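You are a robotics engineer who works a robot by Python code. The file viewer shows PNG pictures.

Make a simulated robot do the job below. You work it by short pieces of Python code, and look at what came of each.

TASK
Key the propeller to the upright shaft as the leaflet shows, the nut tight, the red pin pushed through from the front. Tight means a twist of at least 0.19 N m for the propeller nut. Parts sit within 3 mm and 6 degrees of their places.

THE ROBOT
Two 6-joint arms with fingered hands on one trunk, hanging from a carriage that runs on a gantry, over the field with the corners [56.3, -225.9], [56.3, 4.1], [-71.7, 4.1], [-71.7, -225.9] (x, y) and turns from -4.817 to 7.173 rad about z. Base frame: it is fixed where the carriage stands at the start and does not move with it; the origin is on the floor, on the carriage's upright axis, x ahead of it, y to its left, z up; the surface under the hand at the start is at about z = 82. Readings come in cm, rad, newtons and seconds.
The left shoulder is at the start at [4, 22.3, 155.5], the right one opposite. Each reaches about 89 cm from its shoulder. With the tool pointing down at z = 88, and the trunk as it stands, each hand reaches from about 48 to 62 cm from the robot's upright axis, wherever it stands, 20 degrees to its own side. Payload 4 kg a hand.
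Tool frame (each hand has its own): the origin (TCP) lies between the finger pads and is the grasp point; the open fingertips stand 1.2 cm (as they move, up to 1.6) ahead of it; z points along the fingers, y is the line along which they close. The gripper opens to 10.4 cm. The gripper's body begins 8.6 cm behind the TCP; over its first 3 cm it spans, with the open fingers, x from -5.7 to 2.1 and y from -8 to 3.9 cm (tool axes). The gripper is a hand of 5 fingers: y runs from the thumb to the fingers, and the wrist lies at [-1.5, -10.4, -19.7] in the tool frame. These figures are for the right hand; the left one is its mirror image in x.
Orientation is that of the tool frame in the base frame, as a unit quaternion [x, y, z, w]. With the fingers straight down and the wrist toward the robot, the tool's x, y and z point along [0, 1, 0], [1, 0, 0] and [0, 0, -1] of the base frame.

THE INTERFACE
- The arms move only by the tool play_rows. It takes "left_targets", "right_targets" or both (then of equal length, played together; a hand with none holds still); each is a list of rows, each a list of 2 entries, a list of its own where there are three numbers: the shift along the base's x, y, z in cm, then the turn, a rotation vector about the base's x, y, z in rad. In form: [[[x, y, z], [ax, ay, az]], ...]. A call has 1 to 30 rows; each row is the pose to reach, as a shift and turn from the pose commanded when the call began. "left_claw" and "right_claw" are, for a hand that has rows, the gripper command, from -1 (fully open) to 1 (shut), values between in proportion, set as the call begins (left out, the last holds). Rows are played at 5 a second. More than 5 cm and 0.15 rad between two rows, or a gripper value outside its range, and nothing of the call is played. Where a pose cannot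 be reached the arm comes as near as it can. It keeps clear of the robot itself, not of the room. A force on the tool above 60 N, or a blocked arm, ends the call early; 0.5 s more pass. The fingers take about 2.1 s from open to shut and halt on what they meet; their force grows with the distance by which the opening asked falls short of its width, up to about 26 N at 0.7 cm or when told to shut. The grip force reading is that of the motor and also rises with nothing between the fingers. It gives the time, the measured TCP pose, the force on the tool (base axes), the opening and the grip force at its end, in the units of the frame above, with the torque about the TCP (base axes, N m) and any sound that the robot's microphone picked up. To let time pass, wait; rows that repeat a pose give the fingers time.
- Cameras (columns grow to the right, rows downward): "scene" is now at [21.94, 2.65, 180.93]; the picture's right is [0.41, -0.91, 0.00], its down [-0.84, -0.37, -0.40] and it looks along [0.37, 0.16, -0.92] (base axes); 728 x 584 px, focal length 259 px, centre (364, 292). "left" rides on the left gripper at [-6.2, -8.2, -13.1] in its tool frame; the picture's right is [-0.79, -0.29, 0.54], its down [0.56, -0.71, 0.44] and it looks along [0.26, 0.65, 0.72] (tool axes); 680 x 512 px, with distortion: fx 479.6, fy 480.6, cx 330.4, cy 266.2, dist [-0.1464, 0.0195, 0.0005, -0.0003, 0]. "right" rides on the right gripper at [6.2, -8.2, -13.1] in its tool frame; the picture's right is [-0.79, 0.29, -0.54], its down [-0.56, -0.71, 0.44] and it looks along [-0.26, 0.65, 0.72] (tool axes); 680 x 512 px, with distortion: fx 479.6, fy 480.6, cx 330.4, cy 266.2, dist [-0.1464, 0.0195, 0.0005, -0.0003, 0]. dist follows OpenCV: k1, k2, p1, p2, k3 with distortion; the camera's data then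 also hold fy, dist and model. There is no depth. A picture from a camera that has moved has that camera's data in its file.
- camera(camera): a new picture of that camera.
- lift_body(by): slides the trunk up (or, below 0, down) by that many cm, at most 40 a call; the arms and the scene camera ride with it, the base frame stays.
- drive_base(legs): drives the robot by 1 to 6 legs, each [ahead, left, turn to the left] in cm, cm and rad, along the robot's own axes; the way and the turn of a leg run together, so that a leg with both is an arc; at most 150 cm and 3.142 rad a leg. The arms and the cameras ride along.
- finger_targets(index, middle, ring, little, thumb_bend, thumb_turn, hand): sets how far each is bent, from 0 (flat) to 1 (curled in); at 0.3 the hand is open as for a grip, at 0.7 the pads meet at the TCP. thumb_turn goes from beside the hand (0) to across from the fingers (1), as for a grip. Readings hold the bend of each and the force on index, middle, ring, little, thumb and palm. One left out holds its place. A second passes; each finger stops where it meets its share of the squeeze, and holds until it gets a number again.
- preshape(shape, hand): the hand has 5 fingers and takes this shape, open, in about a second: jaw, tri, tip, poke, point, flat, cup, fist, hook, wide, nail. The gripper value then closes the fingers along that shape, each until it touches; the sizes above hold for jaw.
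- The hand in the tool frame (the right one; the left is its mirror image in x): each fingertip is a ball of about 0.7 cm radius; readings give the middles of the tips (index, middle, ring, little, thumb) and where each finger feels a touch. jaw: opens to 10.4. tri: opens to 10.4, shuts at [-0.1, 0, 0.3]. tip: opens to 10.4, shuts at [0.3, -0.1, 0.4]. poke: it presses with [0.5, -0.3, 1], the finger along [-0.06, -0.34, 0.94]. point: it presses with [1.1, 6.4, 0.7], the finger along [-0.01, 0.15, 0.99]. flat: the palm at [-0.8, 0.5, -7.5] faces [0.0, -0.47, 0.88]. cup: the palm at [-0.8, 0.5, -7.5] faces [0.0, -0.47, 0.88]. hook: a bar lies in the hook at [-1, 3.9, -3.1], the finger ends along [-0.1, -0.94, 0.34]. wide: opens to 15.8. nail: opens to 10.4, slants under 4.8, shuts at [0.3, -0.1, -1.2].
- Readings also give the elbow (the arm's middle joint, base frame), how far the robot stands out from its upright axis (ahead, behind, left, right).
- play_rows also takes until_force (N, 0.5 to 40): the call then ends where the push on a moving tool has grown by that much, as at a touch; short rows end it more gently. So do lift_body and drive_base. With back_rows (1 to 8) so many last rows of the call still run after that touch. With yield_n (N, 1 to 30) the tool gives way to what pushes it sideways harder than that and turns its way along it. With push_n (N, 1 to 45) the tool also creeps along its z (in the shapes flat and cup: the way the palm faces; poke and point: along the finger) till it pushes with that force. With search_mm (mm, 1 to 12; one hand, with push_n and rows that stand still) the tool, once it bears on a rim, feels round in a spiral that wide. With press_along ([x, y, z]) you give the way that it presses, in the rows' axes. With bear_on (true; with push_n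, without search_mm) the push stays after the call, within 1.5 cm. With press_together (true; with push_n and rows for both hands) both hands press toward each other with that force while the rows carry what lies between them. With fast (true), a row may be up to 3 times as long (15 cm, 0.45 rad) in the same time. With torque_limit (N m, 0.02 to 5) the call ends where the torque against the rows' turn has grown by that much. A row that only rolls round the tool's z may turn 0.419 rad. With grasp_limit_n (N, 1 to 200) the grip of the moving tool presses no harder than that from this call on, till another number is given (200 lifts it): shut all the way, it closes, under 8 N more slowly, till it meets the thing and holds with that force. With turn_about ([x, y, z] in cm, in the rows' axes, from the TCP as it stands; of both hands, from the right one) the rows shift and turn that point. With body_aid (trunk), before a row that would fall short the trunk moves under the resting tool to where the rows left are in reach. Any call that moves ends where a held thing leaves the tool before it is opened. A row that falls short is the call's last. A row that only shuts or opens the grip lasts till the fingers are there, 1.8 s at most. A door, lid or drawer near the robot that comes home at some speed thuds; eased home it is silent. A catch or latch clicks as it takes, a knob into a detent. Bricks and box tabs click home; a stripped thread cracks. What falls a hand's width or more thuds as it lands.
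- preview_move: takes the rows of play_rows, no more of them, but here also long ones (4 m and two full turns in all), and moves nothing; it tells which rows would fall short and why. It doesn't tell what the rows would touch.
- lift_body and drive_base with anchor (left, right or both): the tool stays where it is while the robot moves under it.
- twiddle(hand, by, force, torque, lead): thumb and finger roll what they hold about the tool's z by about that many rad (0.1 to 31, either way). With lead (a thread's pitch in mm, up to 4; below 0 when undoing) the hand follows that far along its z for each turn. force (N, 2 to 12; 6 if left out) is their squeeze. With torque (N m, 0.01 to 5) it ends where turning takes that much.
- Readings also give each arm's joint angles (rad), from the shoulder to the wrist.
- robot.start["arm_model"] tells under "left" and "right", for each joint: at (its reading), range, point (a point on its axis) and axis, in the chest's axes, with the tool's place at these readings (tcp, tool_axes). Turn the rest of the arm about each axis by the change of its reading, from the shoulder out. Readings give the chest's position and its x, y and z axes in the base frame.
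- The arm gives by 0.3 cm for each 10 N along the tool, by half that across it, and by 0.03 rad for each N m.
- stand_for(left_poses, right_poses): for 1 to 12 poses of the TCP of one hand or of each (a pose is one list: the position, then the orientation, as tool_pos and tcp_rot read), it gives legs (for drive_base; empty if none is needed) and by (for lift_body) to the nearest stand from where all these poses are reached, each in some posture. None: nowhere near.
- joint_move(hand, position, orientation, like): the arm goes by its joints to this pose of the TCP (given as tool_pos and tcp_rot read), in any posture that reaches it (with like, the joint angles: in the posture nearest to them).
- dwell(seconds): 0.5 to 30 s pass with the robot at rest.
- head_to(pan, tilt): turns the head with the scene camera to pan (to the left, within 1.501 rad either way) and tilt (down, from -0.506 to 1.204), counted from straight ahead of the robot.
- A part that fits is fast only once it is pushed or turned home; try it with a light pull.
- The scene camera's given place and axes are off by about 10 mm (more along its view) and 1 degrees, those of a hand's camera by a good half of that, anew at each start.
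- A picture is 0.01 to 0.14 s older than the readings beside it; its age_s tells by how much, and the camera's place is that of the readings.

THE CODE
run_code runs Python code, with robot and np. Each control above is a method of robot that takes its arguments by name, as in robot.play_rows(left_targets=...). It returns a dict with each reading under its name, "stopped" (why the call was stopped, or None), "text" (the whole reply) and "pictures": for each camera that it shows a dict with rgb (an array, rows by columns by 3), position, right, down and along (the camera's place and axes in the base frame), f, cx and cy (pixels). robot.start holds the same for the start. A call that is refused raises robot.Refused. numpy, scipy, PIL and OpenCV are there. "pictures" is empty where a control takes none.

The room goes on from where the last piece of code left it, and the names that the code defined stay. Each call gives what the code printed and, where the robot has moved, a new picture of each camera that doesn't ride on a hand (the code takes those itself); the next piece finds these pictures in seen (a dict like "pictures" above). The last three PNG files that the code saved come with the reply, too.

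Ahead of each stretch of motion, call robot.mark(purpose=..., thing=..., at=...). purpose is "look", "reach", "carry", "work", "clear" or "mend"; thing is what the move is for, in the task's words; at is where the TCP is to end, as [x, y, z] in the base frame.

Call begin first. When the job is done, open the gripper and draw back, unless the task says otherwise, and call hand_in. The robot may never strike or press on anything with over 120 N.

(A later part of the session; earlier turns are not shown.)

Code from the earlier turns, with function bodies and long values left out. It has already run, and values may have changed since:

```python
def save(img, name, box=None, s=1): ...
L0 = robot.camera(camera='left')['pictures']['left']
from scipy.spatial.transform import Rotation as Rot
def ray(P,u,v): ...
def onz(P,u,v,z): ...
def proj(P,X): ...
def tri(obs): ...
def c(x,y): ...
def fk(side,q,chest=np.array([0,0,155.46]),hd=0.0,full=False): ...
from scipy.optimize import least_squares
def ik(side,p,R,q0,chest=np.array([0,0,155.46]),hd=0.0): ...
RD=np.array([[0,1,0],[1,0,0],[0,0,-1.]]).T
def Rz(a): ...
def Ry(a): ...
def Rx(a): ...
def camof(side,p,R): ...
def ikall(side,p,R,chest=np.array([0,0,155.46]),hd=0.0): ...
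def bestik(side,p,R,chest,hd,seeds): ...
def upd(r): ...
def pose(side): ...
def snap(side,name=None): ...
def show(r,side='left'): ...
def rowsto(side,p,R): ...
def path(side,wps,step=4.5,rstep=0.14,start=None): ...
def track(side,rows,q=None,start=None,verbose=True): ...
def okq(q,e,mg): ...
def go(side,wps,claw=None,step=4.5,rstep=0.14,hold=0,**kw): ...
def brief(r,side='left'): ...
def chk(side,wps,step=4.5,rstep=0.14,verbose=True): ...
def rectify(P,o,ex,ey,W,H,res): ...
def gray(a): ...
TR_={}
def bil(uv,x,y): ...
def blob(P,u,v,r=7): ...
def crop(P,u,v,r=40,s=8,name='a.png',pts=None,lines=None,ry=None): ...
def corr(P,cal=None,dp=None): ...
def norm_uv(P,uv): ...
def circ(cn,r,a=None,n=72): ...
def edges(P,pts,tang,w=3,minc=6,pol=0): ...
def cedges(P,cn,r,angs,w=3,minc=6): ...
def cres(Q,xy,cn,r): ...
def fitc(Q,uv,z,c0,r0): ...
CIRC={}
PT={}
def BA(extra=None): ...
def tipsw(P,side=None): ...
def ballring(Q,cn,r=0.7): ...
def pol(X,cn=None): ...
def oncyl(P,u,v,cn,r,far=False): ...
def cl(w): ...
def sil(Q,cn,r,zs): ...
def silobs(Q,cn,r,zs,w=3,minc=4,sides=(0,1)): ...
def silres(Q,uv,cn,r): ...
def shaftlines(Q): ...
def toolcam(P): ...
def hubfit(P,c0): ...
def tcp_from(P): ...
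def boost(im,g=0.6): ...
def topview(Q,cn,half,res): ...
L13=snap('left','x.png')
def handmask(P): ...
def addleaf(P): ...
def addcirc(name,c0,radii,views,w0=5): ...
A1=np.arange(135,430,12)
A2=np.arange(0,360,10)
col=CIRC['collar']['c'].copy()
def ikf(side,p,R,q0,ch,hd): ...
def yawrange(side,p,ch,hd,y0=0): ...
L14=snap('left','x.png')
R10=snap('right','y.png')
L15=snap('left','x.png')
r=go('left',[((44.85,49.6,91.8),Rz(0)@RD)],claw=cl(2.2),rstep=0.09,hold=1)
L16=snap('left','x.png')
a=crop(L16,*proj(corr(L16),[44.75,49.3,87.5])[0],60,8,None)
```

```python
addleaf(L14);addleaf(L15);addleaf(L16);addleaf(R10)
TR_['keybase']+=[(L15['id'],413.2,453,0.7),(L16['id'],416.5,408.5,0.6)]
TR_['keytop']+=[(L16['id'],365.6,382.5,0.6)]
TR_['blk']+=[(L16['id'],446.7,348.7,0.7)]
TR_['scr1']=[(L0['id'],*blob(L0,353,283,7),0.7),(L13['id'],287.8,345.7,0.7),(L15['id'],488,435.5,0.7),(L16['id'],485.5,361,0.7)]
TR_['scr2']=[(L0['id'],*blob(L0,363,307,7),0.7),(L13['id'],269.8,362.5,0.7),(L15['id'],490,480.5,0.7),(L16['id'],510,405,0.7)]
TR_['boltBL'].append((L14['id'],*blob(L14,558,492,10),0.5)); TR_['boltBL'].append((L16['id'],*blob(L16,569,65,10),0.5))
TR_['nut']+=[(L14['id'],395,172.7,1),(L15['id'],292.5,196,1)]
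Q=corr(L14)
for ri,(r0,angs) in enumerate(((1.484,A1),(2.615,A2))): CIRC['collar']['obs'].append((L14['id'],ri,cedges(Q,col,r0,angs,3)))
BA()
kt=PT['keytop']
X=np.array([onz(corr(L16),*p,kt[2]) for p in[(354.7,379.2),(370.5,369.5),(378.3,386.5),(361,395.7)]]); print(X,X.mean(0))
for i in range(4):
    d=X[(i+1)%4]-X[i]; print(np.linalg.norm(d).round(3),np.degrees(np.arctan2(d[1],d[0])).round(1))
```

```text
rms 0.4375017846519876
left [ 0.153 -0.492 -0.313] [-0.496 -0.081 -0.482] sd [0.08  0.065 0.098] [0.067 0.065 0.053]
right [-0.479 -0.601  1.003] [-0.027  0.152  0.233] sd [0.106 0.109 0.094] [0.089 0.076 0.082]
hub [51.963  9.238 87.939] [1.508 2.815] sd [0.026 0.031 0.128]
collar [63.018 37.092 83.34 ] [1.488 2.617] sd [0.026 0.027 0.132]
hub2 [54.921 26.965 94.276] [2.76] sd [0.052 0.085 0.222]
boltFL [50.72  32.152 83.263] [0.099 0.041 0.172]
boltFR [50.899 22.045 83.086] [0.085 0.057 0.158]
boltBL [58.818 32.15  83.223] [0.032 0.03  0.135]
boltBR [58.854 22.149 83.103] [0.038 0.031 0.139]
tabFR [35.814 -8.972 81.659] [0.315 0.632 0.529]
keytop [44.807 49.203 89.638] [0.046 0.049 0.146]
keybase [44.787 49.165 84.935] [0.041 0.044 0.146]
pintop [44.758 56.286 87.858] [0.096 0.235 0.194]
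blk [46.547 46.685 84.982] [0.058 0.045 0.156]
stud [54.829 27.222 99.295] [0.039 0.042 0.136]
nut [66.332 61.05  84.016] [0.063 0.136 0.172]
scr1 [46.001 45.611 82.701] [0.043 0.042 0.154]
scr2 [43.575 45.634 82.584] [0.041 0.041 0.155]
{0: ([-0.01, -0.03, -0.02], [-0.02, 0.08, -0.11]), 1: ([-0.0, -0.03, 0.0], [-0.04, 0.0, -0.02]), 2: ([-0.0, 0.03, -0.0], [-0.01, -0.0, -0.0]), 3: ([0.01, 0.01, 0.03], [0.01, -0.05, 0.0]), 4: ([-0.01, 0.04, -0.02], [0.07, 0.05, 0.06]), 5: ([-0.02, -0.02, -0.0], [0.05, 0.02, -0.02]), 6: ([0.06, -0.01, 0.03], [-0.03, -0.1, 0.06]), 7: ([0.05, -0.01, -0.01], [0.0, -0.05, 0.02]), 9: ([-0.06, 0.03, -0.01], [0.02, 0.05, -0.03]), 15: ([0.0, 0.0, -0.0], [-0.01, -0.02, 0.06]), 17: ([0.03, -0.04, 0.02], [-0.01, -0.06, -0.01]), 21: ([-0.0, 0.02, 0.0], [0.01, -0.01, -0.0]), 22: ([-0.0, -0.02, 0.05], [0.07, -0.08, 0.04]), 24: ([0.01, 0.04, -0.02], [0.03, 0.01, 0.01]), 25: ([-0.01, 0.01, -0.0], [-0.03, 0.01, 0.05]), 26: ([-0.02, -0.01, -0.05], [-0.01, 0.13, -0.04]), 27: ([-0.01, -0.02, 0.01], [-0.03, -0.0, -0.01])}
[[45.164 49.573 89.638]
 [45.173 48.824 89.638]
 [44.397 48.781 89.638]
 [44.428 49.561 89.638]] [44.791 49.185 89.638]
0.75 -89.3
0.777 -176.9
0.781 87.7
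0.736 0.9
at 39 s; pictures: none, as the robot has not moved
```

```python
key=np.array([44.79,49.19,89.62]); Rk=Rz(18)@RD
tk=key+[0,0,-0.9]-Rk@np.array([-0.29,-0.13,0.33]); print(tk)
chk('left',[(tk+[0,0,1.6],Rk),(tk,Rk),(tk+[0,0,4],Rk),((47,45,102),Rk),((54.8,26,103.5),Rk),((54.8,26,97),Rk)],step=2,rstep=0.08)
```

```text
[44.824 49.506 89.05 ]
    [44.8 49.6 91.5] [-0.64  0.75  0.    1.46  0.87 -0.21 -0.08] 0.0 0.52
    [44.8 49.6 91.2] [-0.63  0.7   0.    1.44  0.65 -0.2   0.16] 0.0 0.52
    [44.8 49.5 90.9] [-0.62  0.67  0.    1.41  0.44 -0.2   0.39] 0.0 0.53
    [44.8 49.5 90.6] [-0.61  0.64  0.    1.38  0.23 -0.2   0.62] 0.0 0.55
    [44.8 49.5 89. ] [-0.56  0.6   0.    1.32  0.32 -0.19  0.49] 0.0 0.59
    [44.8 49.5 91. ] [-0.62  0.64  0.    1.39  0.21 -0.2   0.65] 0.0 0.53
    [44.8 49.5 93. ] [-0.68  0.69  0.    1.46  0.11 -0.21  0.81] 0.0 0.47
    [45.2 48.8 94.5] [-0.72  0.72  0.    1.52  0.03 -0.24  0.92] 0.0 0.43
    [45.5 48.  96. ] [-0.76  0.76  0.    1.58 -0.03 -0.27  1.03] 0.0 0.39
    [45.9 47.3 97.5] [-0.8   0.8   0.    1.64 -0.09 -0.31  1.13] 0.0 0.35
    [46.3 46.5 99. ] [-0.84  0.84  0.    1.7  -0.14 -0.34  1.22] 0.0 0.31
    [ 46.6  45.8 100.5] [-0.89  0.89  0.    1.75 -0.19 -0.37  1.33] 0.0 0.26
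    [ 47.  45. 102.] [-0.94  0.96  0.    1.81 -0.25 -0.41  1.45] 0.0 0.21
    [ 47.7  43.3 102.1] [-0.89  0.89  0.    1.87 -0.16 -0.48  1.28] 0.0 0.26
    [ 48.4  41.5 102.3] [-0.84  0.82  0.    1.91 -0.1  -0.55  1.15] 0.0 0.31
    [ 49.1  39.8 102.4] [-0.8   0.75  0.    1.96 -0.06 -0.62  1.04] 0.0 0.36
    [ 49.8  38.1 102.5] [-0.75  0.67  0.    1.99 -0.04 -0.69  0.94] 0.0 0.4
    [ 50.5  36.4 102.7] [-0.7   0.59  0.    2.02 -0.03 -0.76  0.85] 0.0 0.45
    [ 51.3  34.6 102.8] [-0.66  0.5   0.    2.04 -0.04 -0.81  0.76] 0.0 0.47
    [ 52.   32.9 103. ] [-0.62  0.42  0.    2.06 -0.05 -0.87  0.68] 0.0 0.45
    [ 52.7  31.2 103.1] [-0.58  0.34  0.    2.07 -0.07 -0.91  0.61] 0.0 0.44
    [ 53.4  29.5 103.2] [-0.54  0.25  0.    2.08 -0.1  -0.95  0.54] 0.0 0.43
    [ 54.1  27.7 103.4] [-0.5   0.17  0.    2.08 -0.14 -0.98  0.48] 0.0 0.43
    [ 54.8  26.  103.5] [-0.47  0.08  0.    2.08 -0.18 -1.01  0.42] 0.0 0.43
    [ 54.8  26.  101.9] [-0.47  0.08  0.    2.03 -0.18 -0.96  0.43] 0.0 0.48
    [ 54.8  26.  100.2] [-0.46  0.07  0.    1.97 -0.19 -0.9   0.44] 0.0 0.48
    [54.8 26.  98.6] [-0.46  0.07  0.    1.91 -0.2  -0.85  0.45] 0.0 0.47
    [54.8 26.  97. ] [-0.45  0.07  0.    1.85 -0.22 -0.8   0.46] 0.0 0.47
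28 every row is in reach
at 39 s; pictures: scene
```

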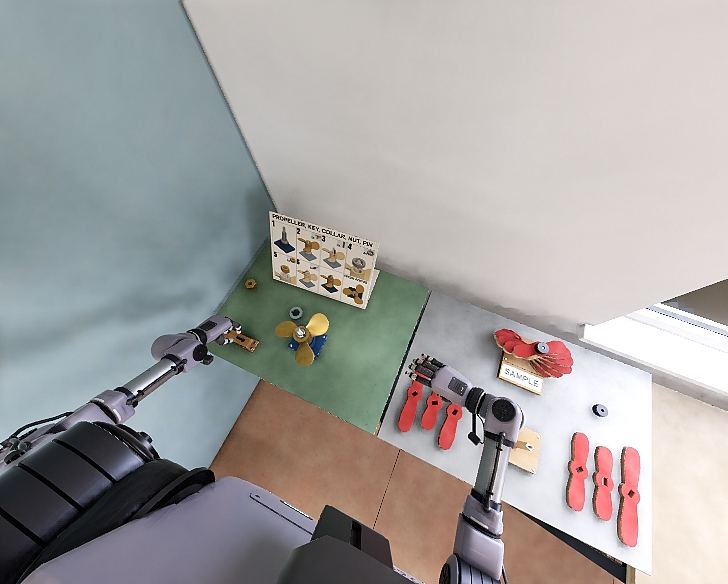

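```python
robot.mark(purpose='reach',thing='key',at=list(tk))
r=go('left',[(tk+[0,0,1.6],Rk),(tk,Rk)],step=1.0,rstep=0.08,hold=1); brief(r); print(r['left_fingertips'])
L17=snap('left','x.png'); R12=snap('right','y.png'); print(tcp_from(L17)[0])
p,R=tcp_from(L17); tw=p+np.array(r['left_fingertips'])@R.T; print(tw[[0,4]],tw[[0,4]].mean(0))
a=crop(L17,350,370,70,7,None,lines=[ballring(corr(L17),x) for x in tw[[0,4]]]+[proj(corr(L17),np.vstack([X,X[:1]]))]); save(boost(a,0.6),'a.png')
```

```text
stopped: None | t 40.3 pos [44.89 49.38 89.08] ypr [17.8  0.2 -0.3] F [0.9, -0.5, -0.1] T [-0.02, 0.02, 0.02] w 2.2 g 0.1 ff [0.0, 0.0, 0.1, 0.0, 0.0, 0.1] q [-0.552, 0.604, 0.0, 1.325, 0.365, -0.197, 0.449]
    left joints allow a turn about the tool's z of : [0.0, 0.0]
[[-0.63, 1.65, 0.39], [1.03, -0.36, -4.71], [2.56, -0.67, -5.54], [4.25, -1.02, -6.25], [-0.04, -1.92, 0.27]]
[44.956 49.627 88.954]
[[46.719 49.528 88.561]
 [43.139 49.001 88.692]] [44.929 49.264 88.627]
at 40 s; pictures: scene, x.png, y.png, a.png
```

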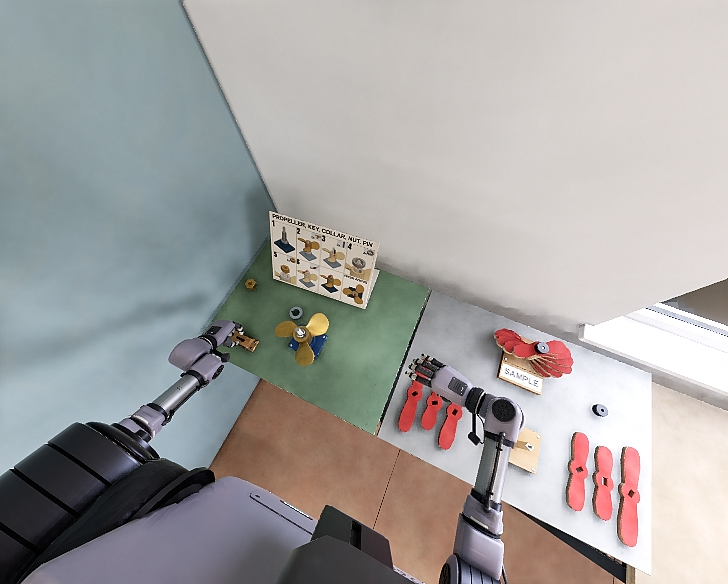

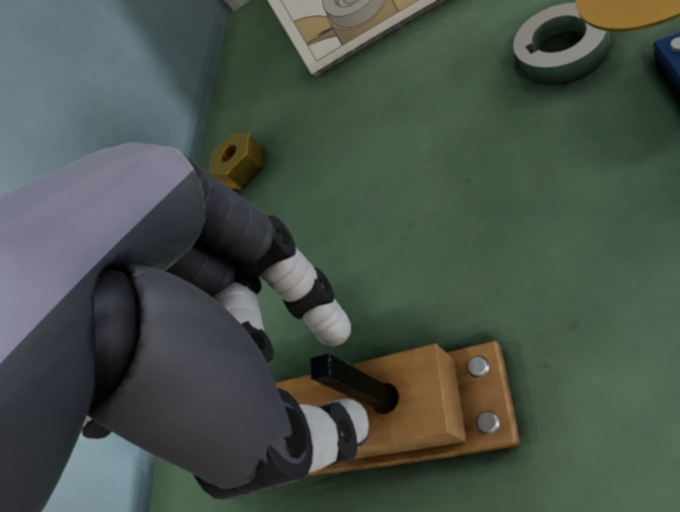

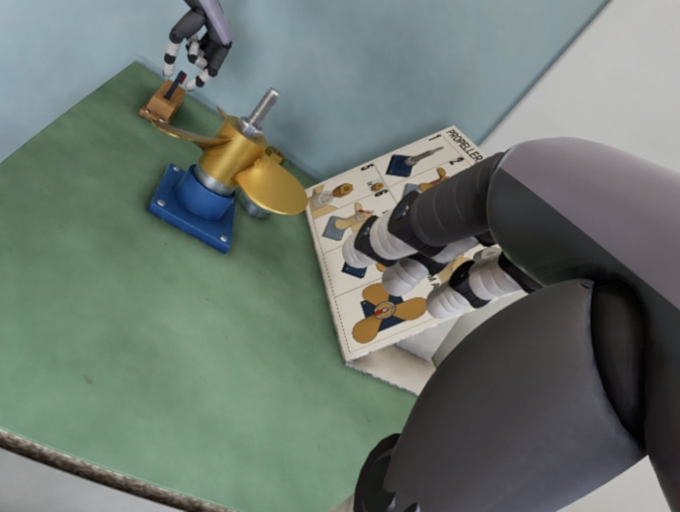

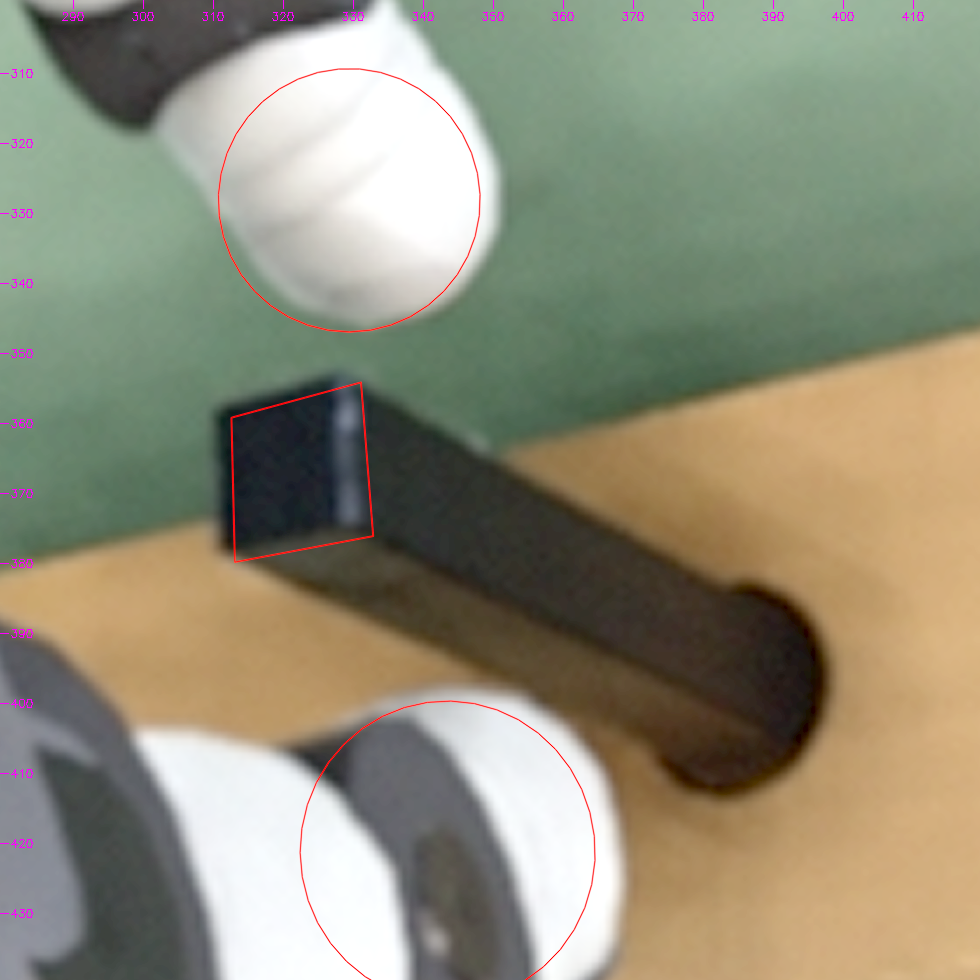

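```python
tk2=tk+[-0.06,-0.03,0]
robot.mark(purpose='reach',thing='key',at=list(tk2))
r=go('left',[(tk2,Rk)],claw=1.0,hold=7,grasp_limit_n=12); brief(r); print(r['left_fingertips'],r.get('left_touch'))
L18=snap('left','x.png')
a=crop(L18,350,370,70,7,None); save(boost(a,0.6),'a.png')
```

```text
stopped: None | t 43.0 pos [44.86 49.33 89.09] ypr [17.8  0.2 -0.3] F [1.2, 0.1, 1.3] T [0.01, -0.04, 0.05] w 0.18 g 12.0 ff [12.5, 0.0, 0.1, 0.0, 12.0, 0.0] q [-0.553, 0.602, 0.0, 1.326, 0.358, -0.195, 0.454]
    left joints allow a turn about the tool's z of : [0.0, 0.0]
[[-0.6, 0.52, 0.38], [0.98, -0.28, -5.87], [2.64, -0.47, -6.49], [4.3, -0.85, -7.0], [0.07, -1.1, 0.24]] [[-0.45, 0.09, 0.43], None, None, None, [-0.09, -0.5, 0.18]]
at 43 s; pictures: scene, x.png, a.png
```

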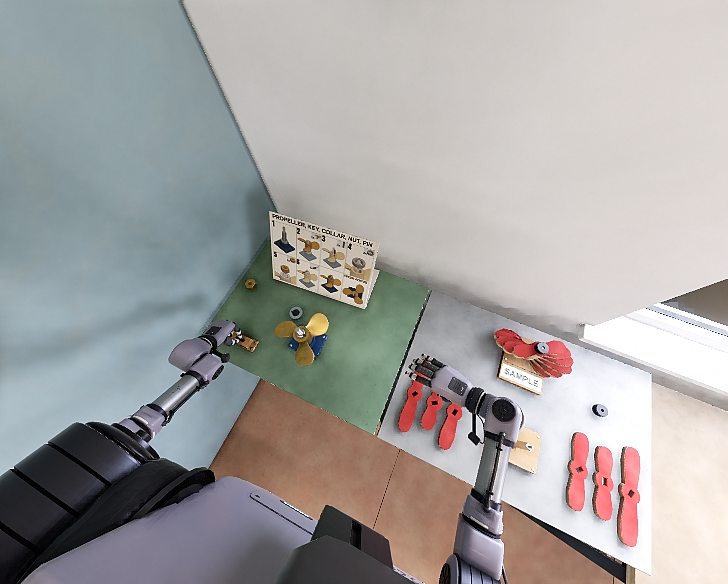

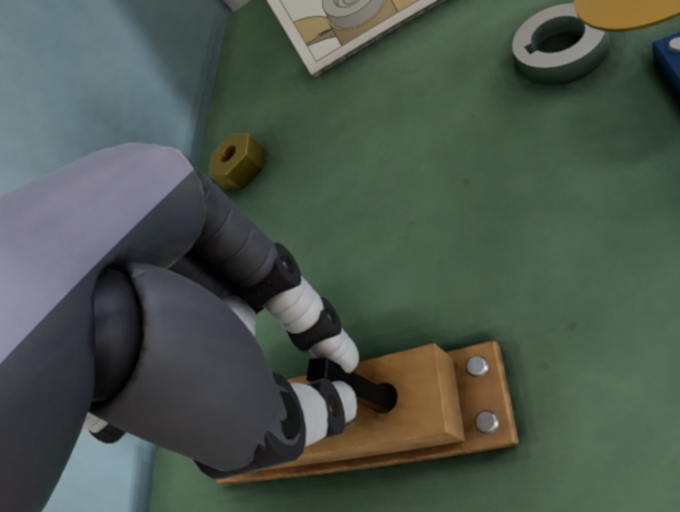

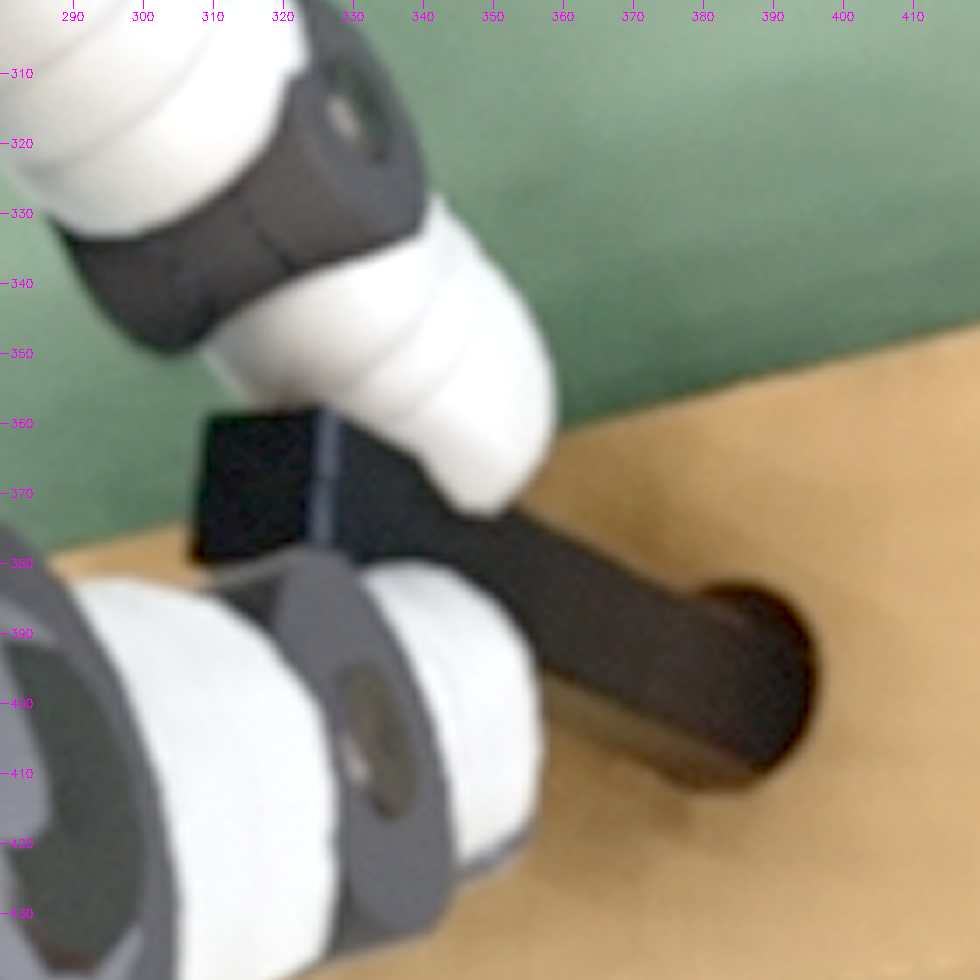

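```python
robot.mark(purpose='carry',thing='key',at=[48.5,41,103])
r=go('left',[(tk2+[0,0,1.0],Rk),(tk2+[0,0,4],Rk)],step=0.8); brief(r); print(r['left_fingertips'],r.get('left_touch'))
L19=snap('left','x.png'); R13=snap('right','y.png')
a=crop(L19,360,390,65,7,None); b=crop(R13,185,70,35,13,None); save(np.hstack([boost(a,0.6),b]),'a.png')
```

```text
stopped: None | t 44.5 pos [44.76 49.58 93.  ] ypr [17.8  0.3 -0.2] F [0.6, -0.2, -0.4] T [0.0, -0.01, -0.03] w 0.18 g 11.9 ff [12.3, 0.0, 0.0, 0.0, 12.2, 0.0] q [-0.674, 0.695, 0.0, 1.459, 0.157, -0.22, 0.764]
    left joints allow a turn about the tool's z of : [0.0, -2.967]
[[-0.6, 0.52, 0.38], [0.98, -0.28, -5.87], [2.64, -0.47, -6.49], [4.33, -0.74, -7.03], [-0.04, -1.1, 0.27]] [[-0.46, 0.12, 0.51], None, None, None, [-0.15, -0.61, 0.32]]
at 45 s; pictures: scene, x.png, y.png, a.png
```

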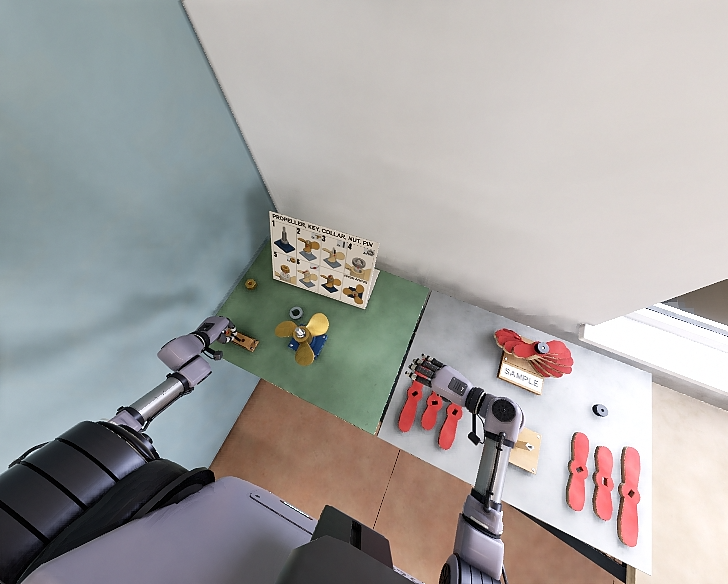

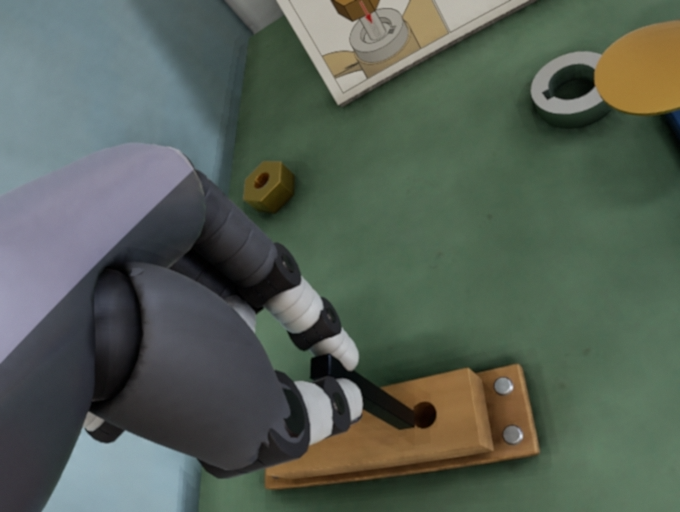

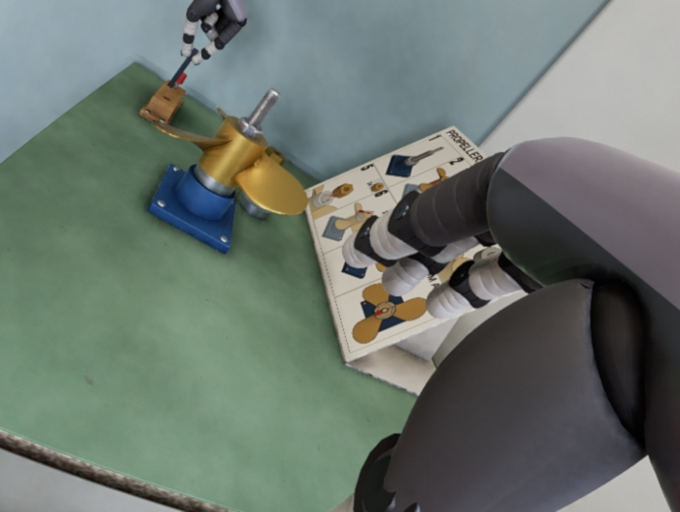

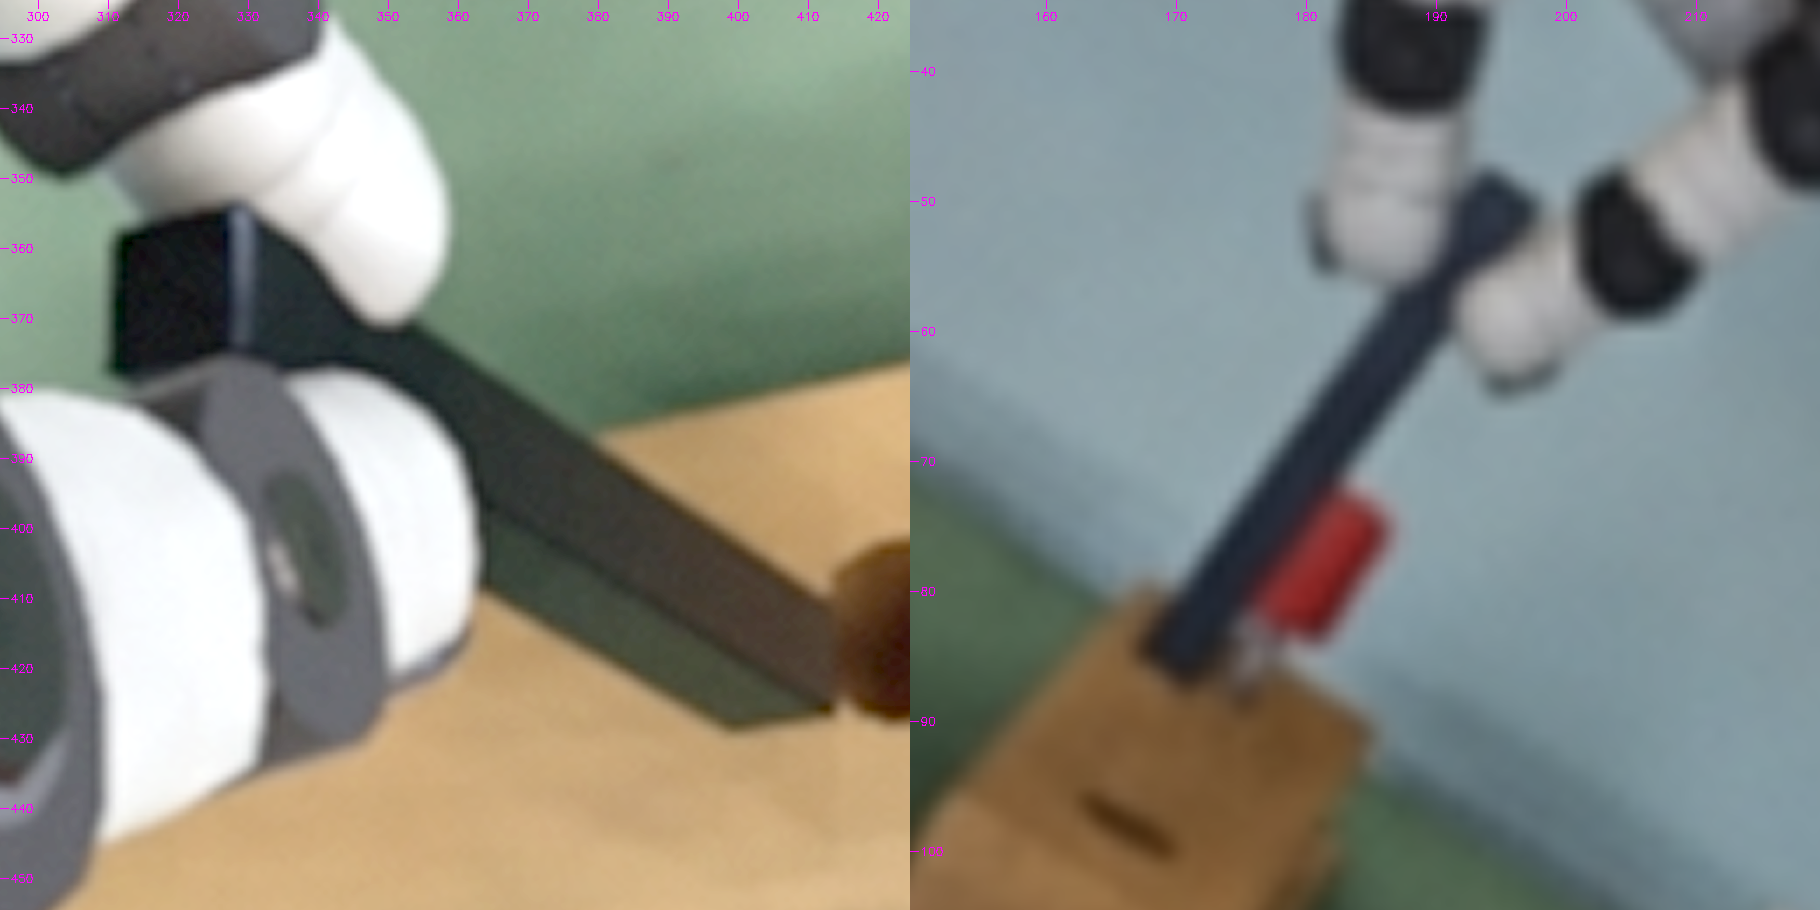

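```python
def boxpts(x,wd,Ln):
    R=Rot.from_rotvec(x[3:6]).as_matrix(); h=wd/2
    c4=np.array([[h,h,0],[h,-h,0],[-h,-h,0],[-h,h,0]])
    return x[:3]+np.vstack([c4,c4+[0,0,-Ln],[[0,0,0],[0,0,-Ln]]])@R.T   # A B C D A' B' C' D' top bottom
def keyfit(PL,oL,PR,oR,x0,wd=None,Ln=None):
    QL,QR=corr(PL),corr(PR)
    def f(x):
        B=boxpts(x,x[6],x[7]); out=[(proj(QL,B[k])[0]-uv)/0.5 for k,uv in oL.items()]+[(proj(QR,B[k])[0]+x[8:10]-uv)/0.4 for k,uv in oR.items()]
        out+=[x[8:10]/0.7,[(x[6]-(wd or .75))/(0.002 if wd else 0.03),(x[7]-(Ln or 7))/(0.01 if Ln else 0.4)]]
        return np.concatenate(out)
    s=least_squares(f,np.r_[x0,0.75,7,0,0]); sd=np.sqrt(np.diag(np.linalg.inv(s.jac.T@s.jac)))
    print('top',s.x[:3],'rot deg',np.degrees(s.x[3:6]),'w,L',s.x[6:8],'off',s.x[8:],'rms',np.std(s.fun).round(2),'sd',sd[:3],np.degrees(sd[3:6]),sd[6:8])
    return s.x
kx=keyfit(L19,{0:(310.7,358.5),1:(330,353.2),3:(310.2,378),6:(414,426.7),7:(399.3,429),5:(413.5,410.5)},R13,{8:(195.4,49.2),9:(169.3,86)},[44.8,49.2,93.5,0,0,0])
def boxlines(Q,x):
    B=proj(Q,boxpts(x,x[6],x[7])); return [B[[0,1,2,3,0]],B[[4,5,6,7,4]]]+[B[[k,k+4]] for k in range(4)]
a=crop(L19,360,390,65,7,None,lines=boxlines(corr(L19),kx)); b=crop(R13,185,70,35,13,None,lines=boxlines(corr(R13),kx)); save(np.hstack([boost(a,0.6),b]),'a.png')
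p,R=tcp_from(L19); Rkey_t=R.T@Rot.from_rotvec(kx[3:6]).as_matrix(); kb_t=R.T@(boxpts(kx,kx[6],kx[7])[9]-p); print(kb_t, Rot.from_matrix(Rkey_t.T@RD.T).as_euler('ZYX',degrees=True))
```

```text
top [44.746 49.326 93.716] rot deg [ 0.438  3.769 -0.746] w,L [0.738 6.994] off [-0.41   0.023] rms 0.58 sd [0.051 0.076 0.113] [0.444 0.329 1.058] [0.012 0.086]
[-0.108 -0.632  6.243] [18.465 -3.228 -1.848]
at 45 s; pictures: a.png
```

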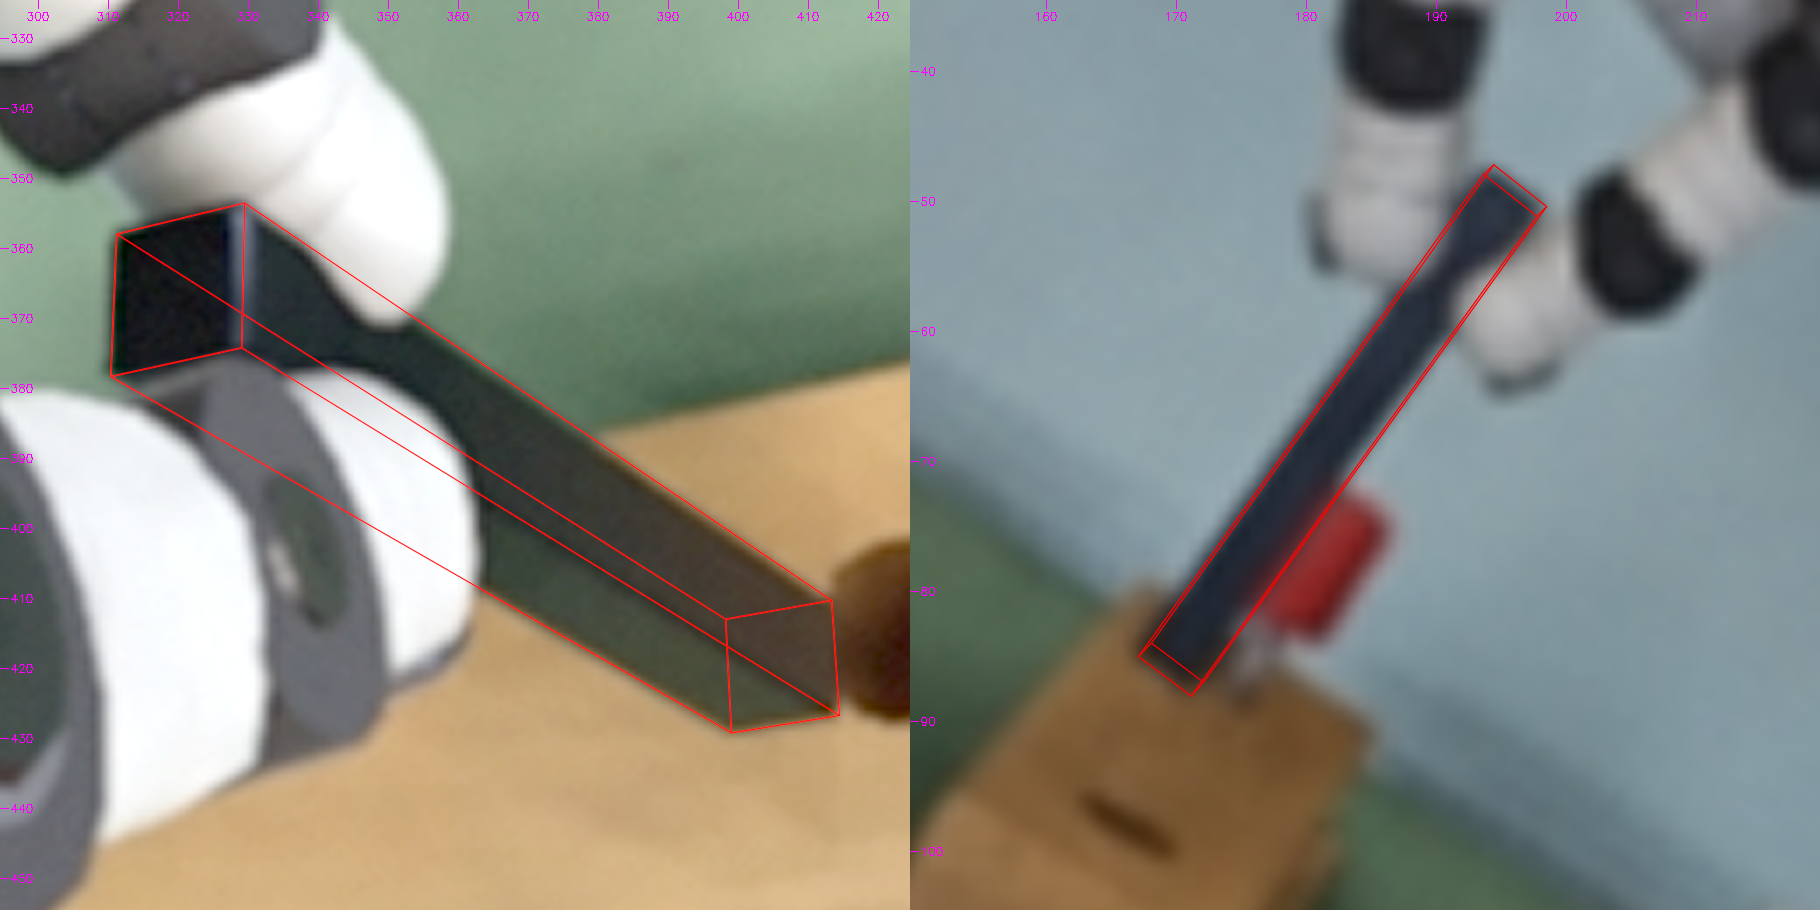

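```python
Q=corr(L13)
so=[onz(Q,*p,94.05) for p in[(449,445),(435.7,456)]]; si=[onz(Q,*p,94.92) for p in[(429.5,425.7),(416,437.5)]]; print(so,si)
slot=np.array([54.82,25.68])
Rh=Rkey_t.T
def tcp_for(b): return np.array(b,float)-Rh@kb_t
goal=tcp_for([slot[0],slot[1]-0.1,96.0]); print(goal)
robot.mark(purpose='carry',thing='key',at=list(goal))
W=[((45.6,46.5,99.5),Rk),((47.5,40,102.6),Rh),(goal+[-3.5,1.0,0.3],Rh),(goal+[-1.5,-0.3,0.1],Rh),(goal,Rh)]
chk('left',W,step=3.5,verbose=False)
r=go('left',W,step=3.5,hold=1); brief(r); print(r['left_fingertips'],r.get('left_touch'))
L20=snap('left','x.png'); R14=snap('right','y.png')
a=crop(L20,390,405,80,6,None); b=crop(R14,270,100,60,8,None); save(np.hstack([boost(a,0.7),b]),'a.png')
```

```text
[array([55.276, 25.172, 94.05 ]), array([54.468, 25.175, 94.05 ])] [array([55.244, 26.139, 94.92 ]), array([54.409, 26.126, 94.92 ])]
[ 54.987  25.961 102.262]
12 every row is in reach
stopped: None | t 47.4 pos [ 55.02  25.86 102.35] ypr [18.5 -3.1 -1.9] F [0.2, 0.3, -0.7] T [-0.01, -0.02, -0.03] w 0.17 g 11.8 ff [11.6, 0.1, 0.1, 0.0, 11.8, 0.0] q [-0.494, 0.086, 0.0, 2.028, -0.192, -0.876, 0.471]
    left joints allow a turn about the tool's z of : [2.443, -1.92]
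[[-0.6, 0.52, 0.38], [0.98, -0.28, -5.87], [2.64, -0.47, -6.49], [4.33, -0.74, -7.03], [-0.04, -1.1, 0.27]] [[-0.46, 0.07, 0.35], None, None, None, [-0.2, -0.57, 0.26]]
at 47 s; pictures: scene, x.png, y.png, a.png
```

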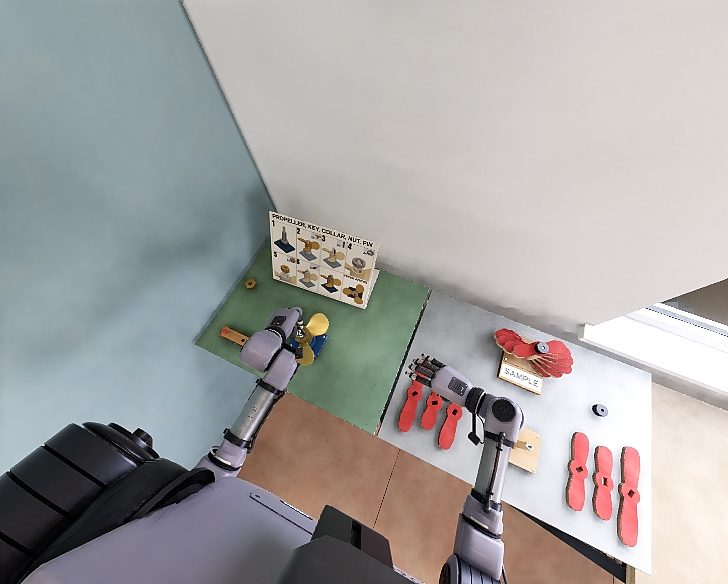

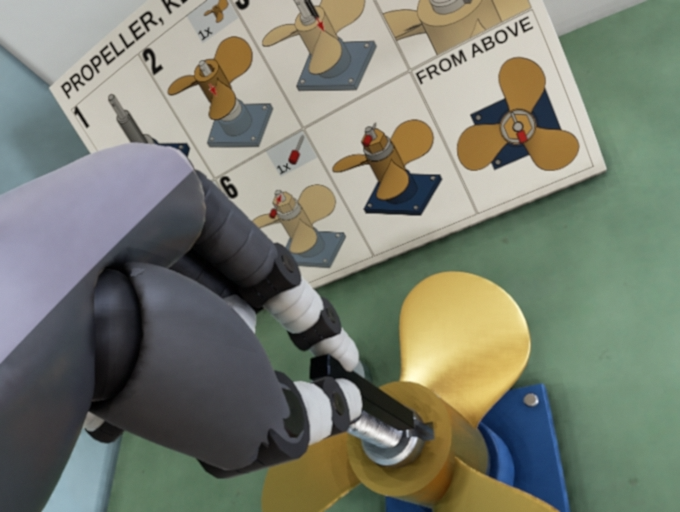

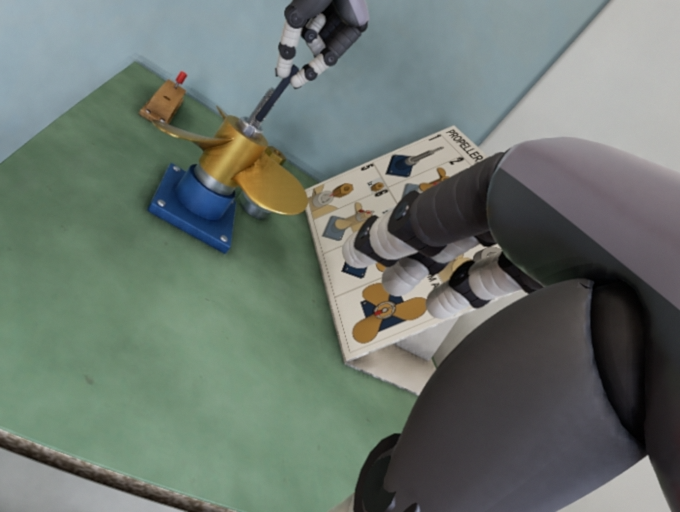

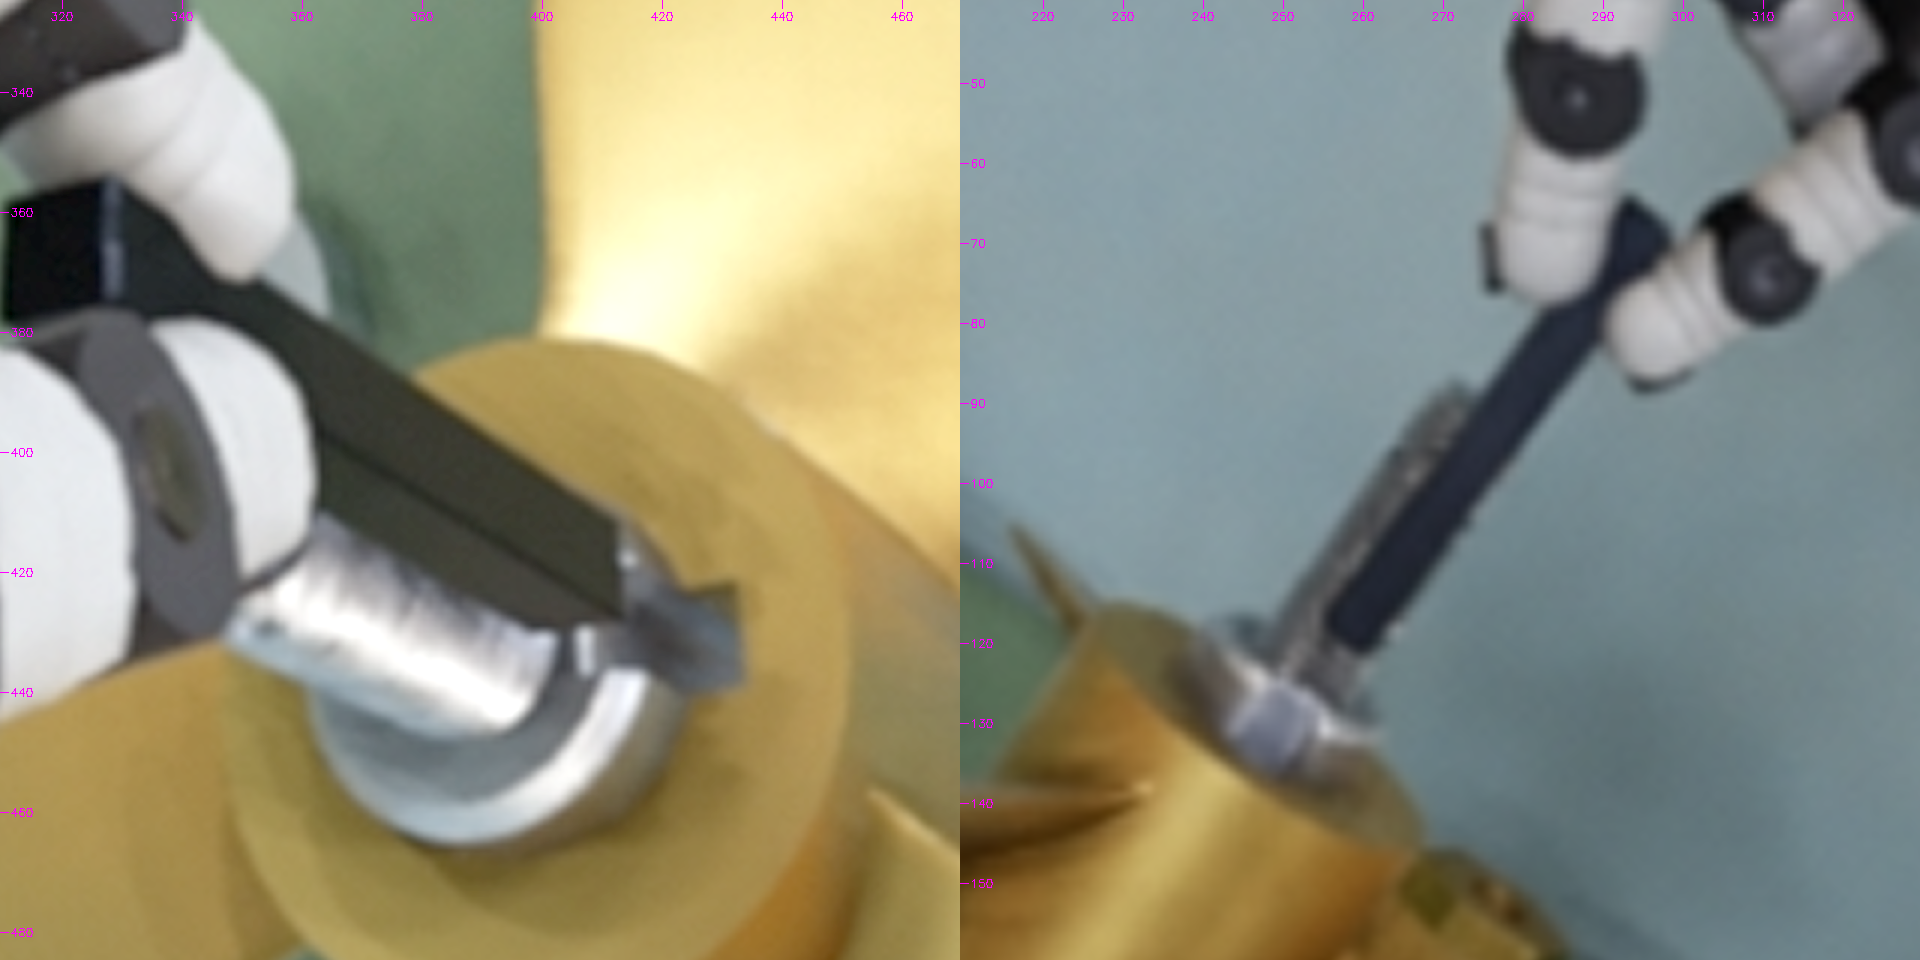

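```python
print(addleaf(L20),addleaf(R14))
TR_['slot1']=[(L13['id'],449,445,.5),(L20['id'],432.3,421.5,.5)]; TR_['slot2']=[(L13['id'],435.7,456,.5),(L20['id'],433.8,438.7,.5)]
TR_['boltBR'].append((L20['id'],*blob(L20,531,400,10),0.5))
TR_['stud']+=[(R10['id'],275.3,90.6,1)]
CIRC['hub2']['obs']=[(L13['id'],0,cedges(corr(L13),[54.85,27.15,94.05],2.815,np.r_[np.arange(-200,-50,8),np.arange(-30,10,8)],3,3)),(L20['id'],0,cedges(corr(L20),[54.85,27.15,94.05],2.815,np.arange(-200,30,8),3,3))]
BA()
kx=keyfit(L20,{0:(310.5,358),1:(329.8,353.6),3:(310.2,378),6:(413.6,427.3),7:(399,429.6),5:(412.8,410.8)},R14,{8:(295.8,66.7),9:(257.8,119.7)},[54.8,25.6,103,0,0,0],0.74,7.0)
B=boxpts(kx,kx[6],kx[7]); print('bottom',B[9])
Q=corr(L20); print([onz(Q,*p,PT['slot1'][2]) for p in[(432.3,421.5),(433.8,438.7)]])
def slotlines(Q,cx=54.86,y0=25.18,y1=26.08,w=0.4):
    return [proj(Q,np.array([[cx-w,y0,z],[cx+w,y0,z],[cx+w,y1,z],[cx-w,y1,z],[cx-w,y0,z]])) for z in(94.0,94.9)]
a=crop(L20,405,420,45,10,None,lines=boxlines(Q,kx)+slotlines(Q)); b=crop(R14,270,100,45,10,None,lines=boxlines(corr(R14),kx)+slotlines(corr(R14))); save(np.hstack([boost(a,0.7),b]),'a.png')
```

```text
27 22
rms 0.4120517218376943
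left [ 0.175 -0.472 -0.28 ] [-0.515 -0.066 -0.475] sd [0.076 0.063 0.094] [0.063 0.062 0.052]
right [-0.535 -0.569  1.041] [-0.044  0.15   0.239] sd [0.099 0.103 0.09 ] [0.082 0.068 0.075]
hub [51.964  9.232 87.876] [1.509 2.817] sd [0.025 0.03  0.122]
collar [63.026 37.095 83.262] [1.488 2.618] sd [0.027 0.027 0.125]
hub2 [54.838 27.123 93.878] [2.806] sd [0.024 0.033 0.136]
boltFL [50.729 32.153 83.184] [0.099 0.041 0.168]
boltFR [50.902 22.042 83.012] [0.085 0.057 0.154]
boltBL [58.822 32.151 83.149] [0.032 0.029 0.128]
boltBR [58.878 22.132 83.019] [0.035 0.028 0.133]
tabFR [35.8   -8.996 81.575] [0.315 0.632 0.529]
keytop [44.816 49.219 89.559] [0.045 0.049 0.141]
keybase [44.791 49.178 84.855] [0.04  0.044 0.14 ]
pintop [44.775 56.28  87.786] [0.095 0.234 0.189]
blk [46.553 46.695 84.903] [0.057 0.045 0.152]
stud [54.831 27.224 99.249] [0.037 0.04  0.13 ]
nut [66.347 61.068 83.927] [0.063 0.136 0.166]
scr1 [46.003 45.62  82.62 ] [0.043 0.042 0.149]
scr2 [43.574 45.642 82.504] [0.04  0.041 0.15 ]
slot1 [55.252 25.212 93.865] [0.029 0.038 0.149]
slot2 [54.436 25.217 93.853] [0.029 0.038 0.149]
{0: ([-0.02, -0.03, -0.02], [-0.02, 0.08, -0.11]), 1: ([-0.0, -0.03, 0.0], [-0.03, 0.0, -0.02]), 2: ([0.0, 0.03, 0.0], [-0.01, -0.01, -0.01]), 3: ([0.02, 0.01, 0.03], [0.03, -0.04, 0.0]), 4: ([-0.0, 0.04, -0.04], [0.09, 0.07, 0.05]), 5: ([-0.02, -0.02, 0.0], [0.06, 0.02, -0.03]), 6: ([0.06, -0.02, 0.03], [-0.04, -0.1, 0.05]), 7: ([0.05, -0.02, -0.01], [-0.0, -0.04, 0.02]), 9: ([-0.07, 0.03, -0.01], [0.02, 0.05, -0.03]), 15: ([0.01, 0.0, -0.01], [-0.01, -0.03, 0.07]), 17: ([0.03, -0.04, 0.01], [-0.01, -0.06, -0.03]), 22: ([-0.01, -0.01, 0.05], [0.06, -0.09, 0.02]), 24: ([0.01, 0.04, -0.03], [0.04, 0.0, 0.0]), 25: ([-0.01, 0.01, -0.01], [-0.02, 0.01, 0.03]), 26: ([-0.02, -0.01, -0.05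], [-0.01, 0.13, -0.04]), 27: ([-0.01, -0.02, 0.0], [-0.03, 0.0, -0.0]), 34: ([-0.04, 0.01, 0.06], [0.01, -0.03, 0.06]), 35: ([-0.01, 0.01, -0.0], [-0.02, 0.01, 0.03])}
top [ 54.886  25.652 102.925] rot deg [ 0.249  0.164 -0.05 ] w,L [0.74  7.001] off [-0.146 -0.042] rms 0.46 sd [0.04  0.053 0.075] [0.227 0.185 1.05 ] [0.002 0.01 ]
bottom [54.866 25.683 95.924]
[array([55.252, 25.203, 93.865]), array([54.433, 25.201, 93.865])]
at 47 s; pictures: a.png
```

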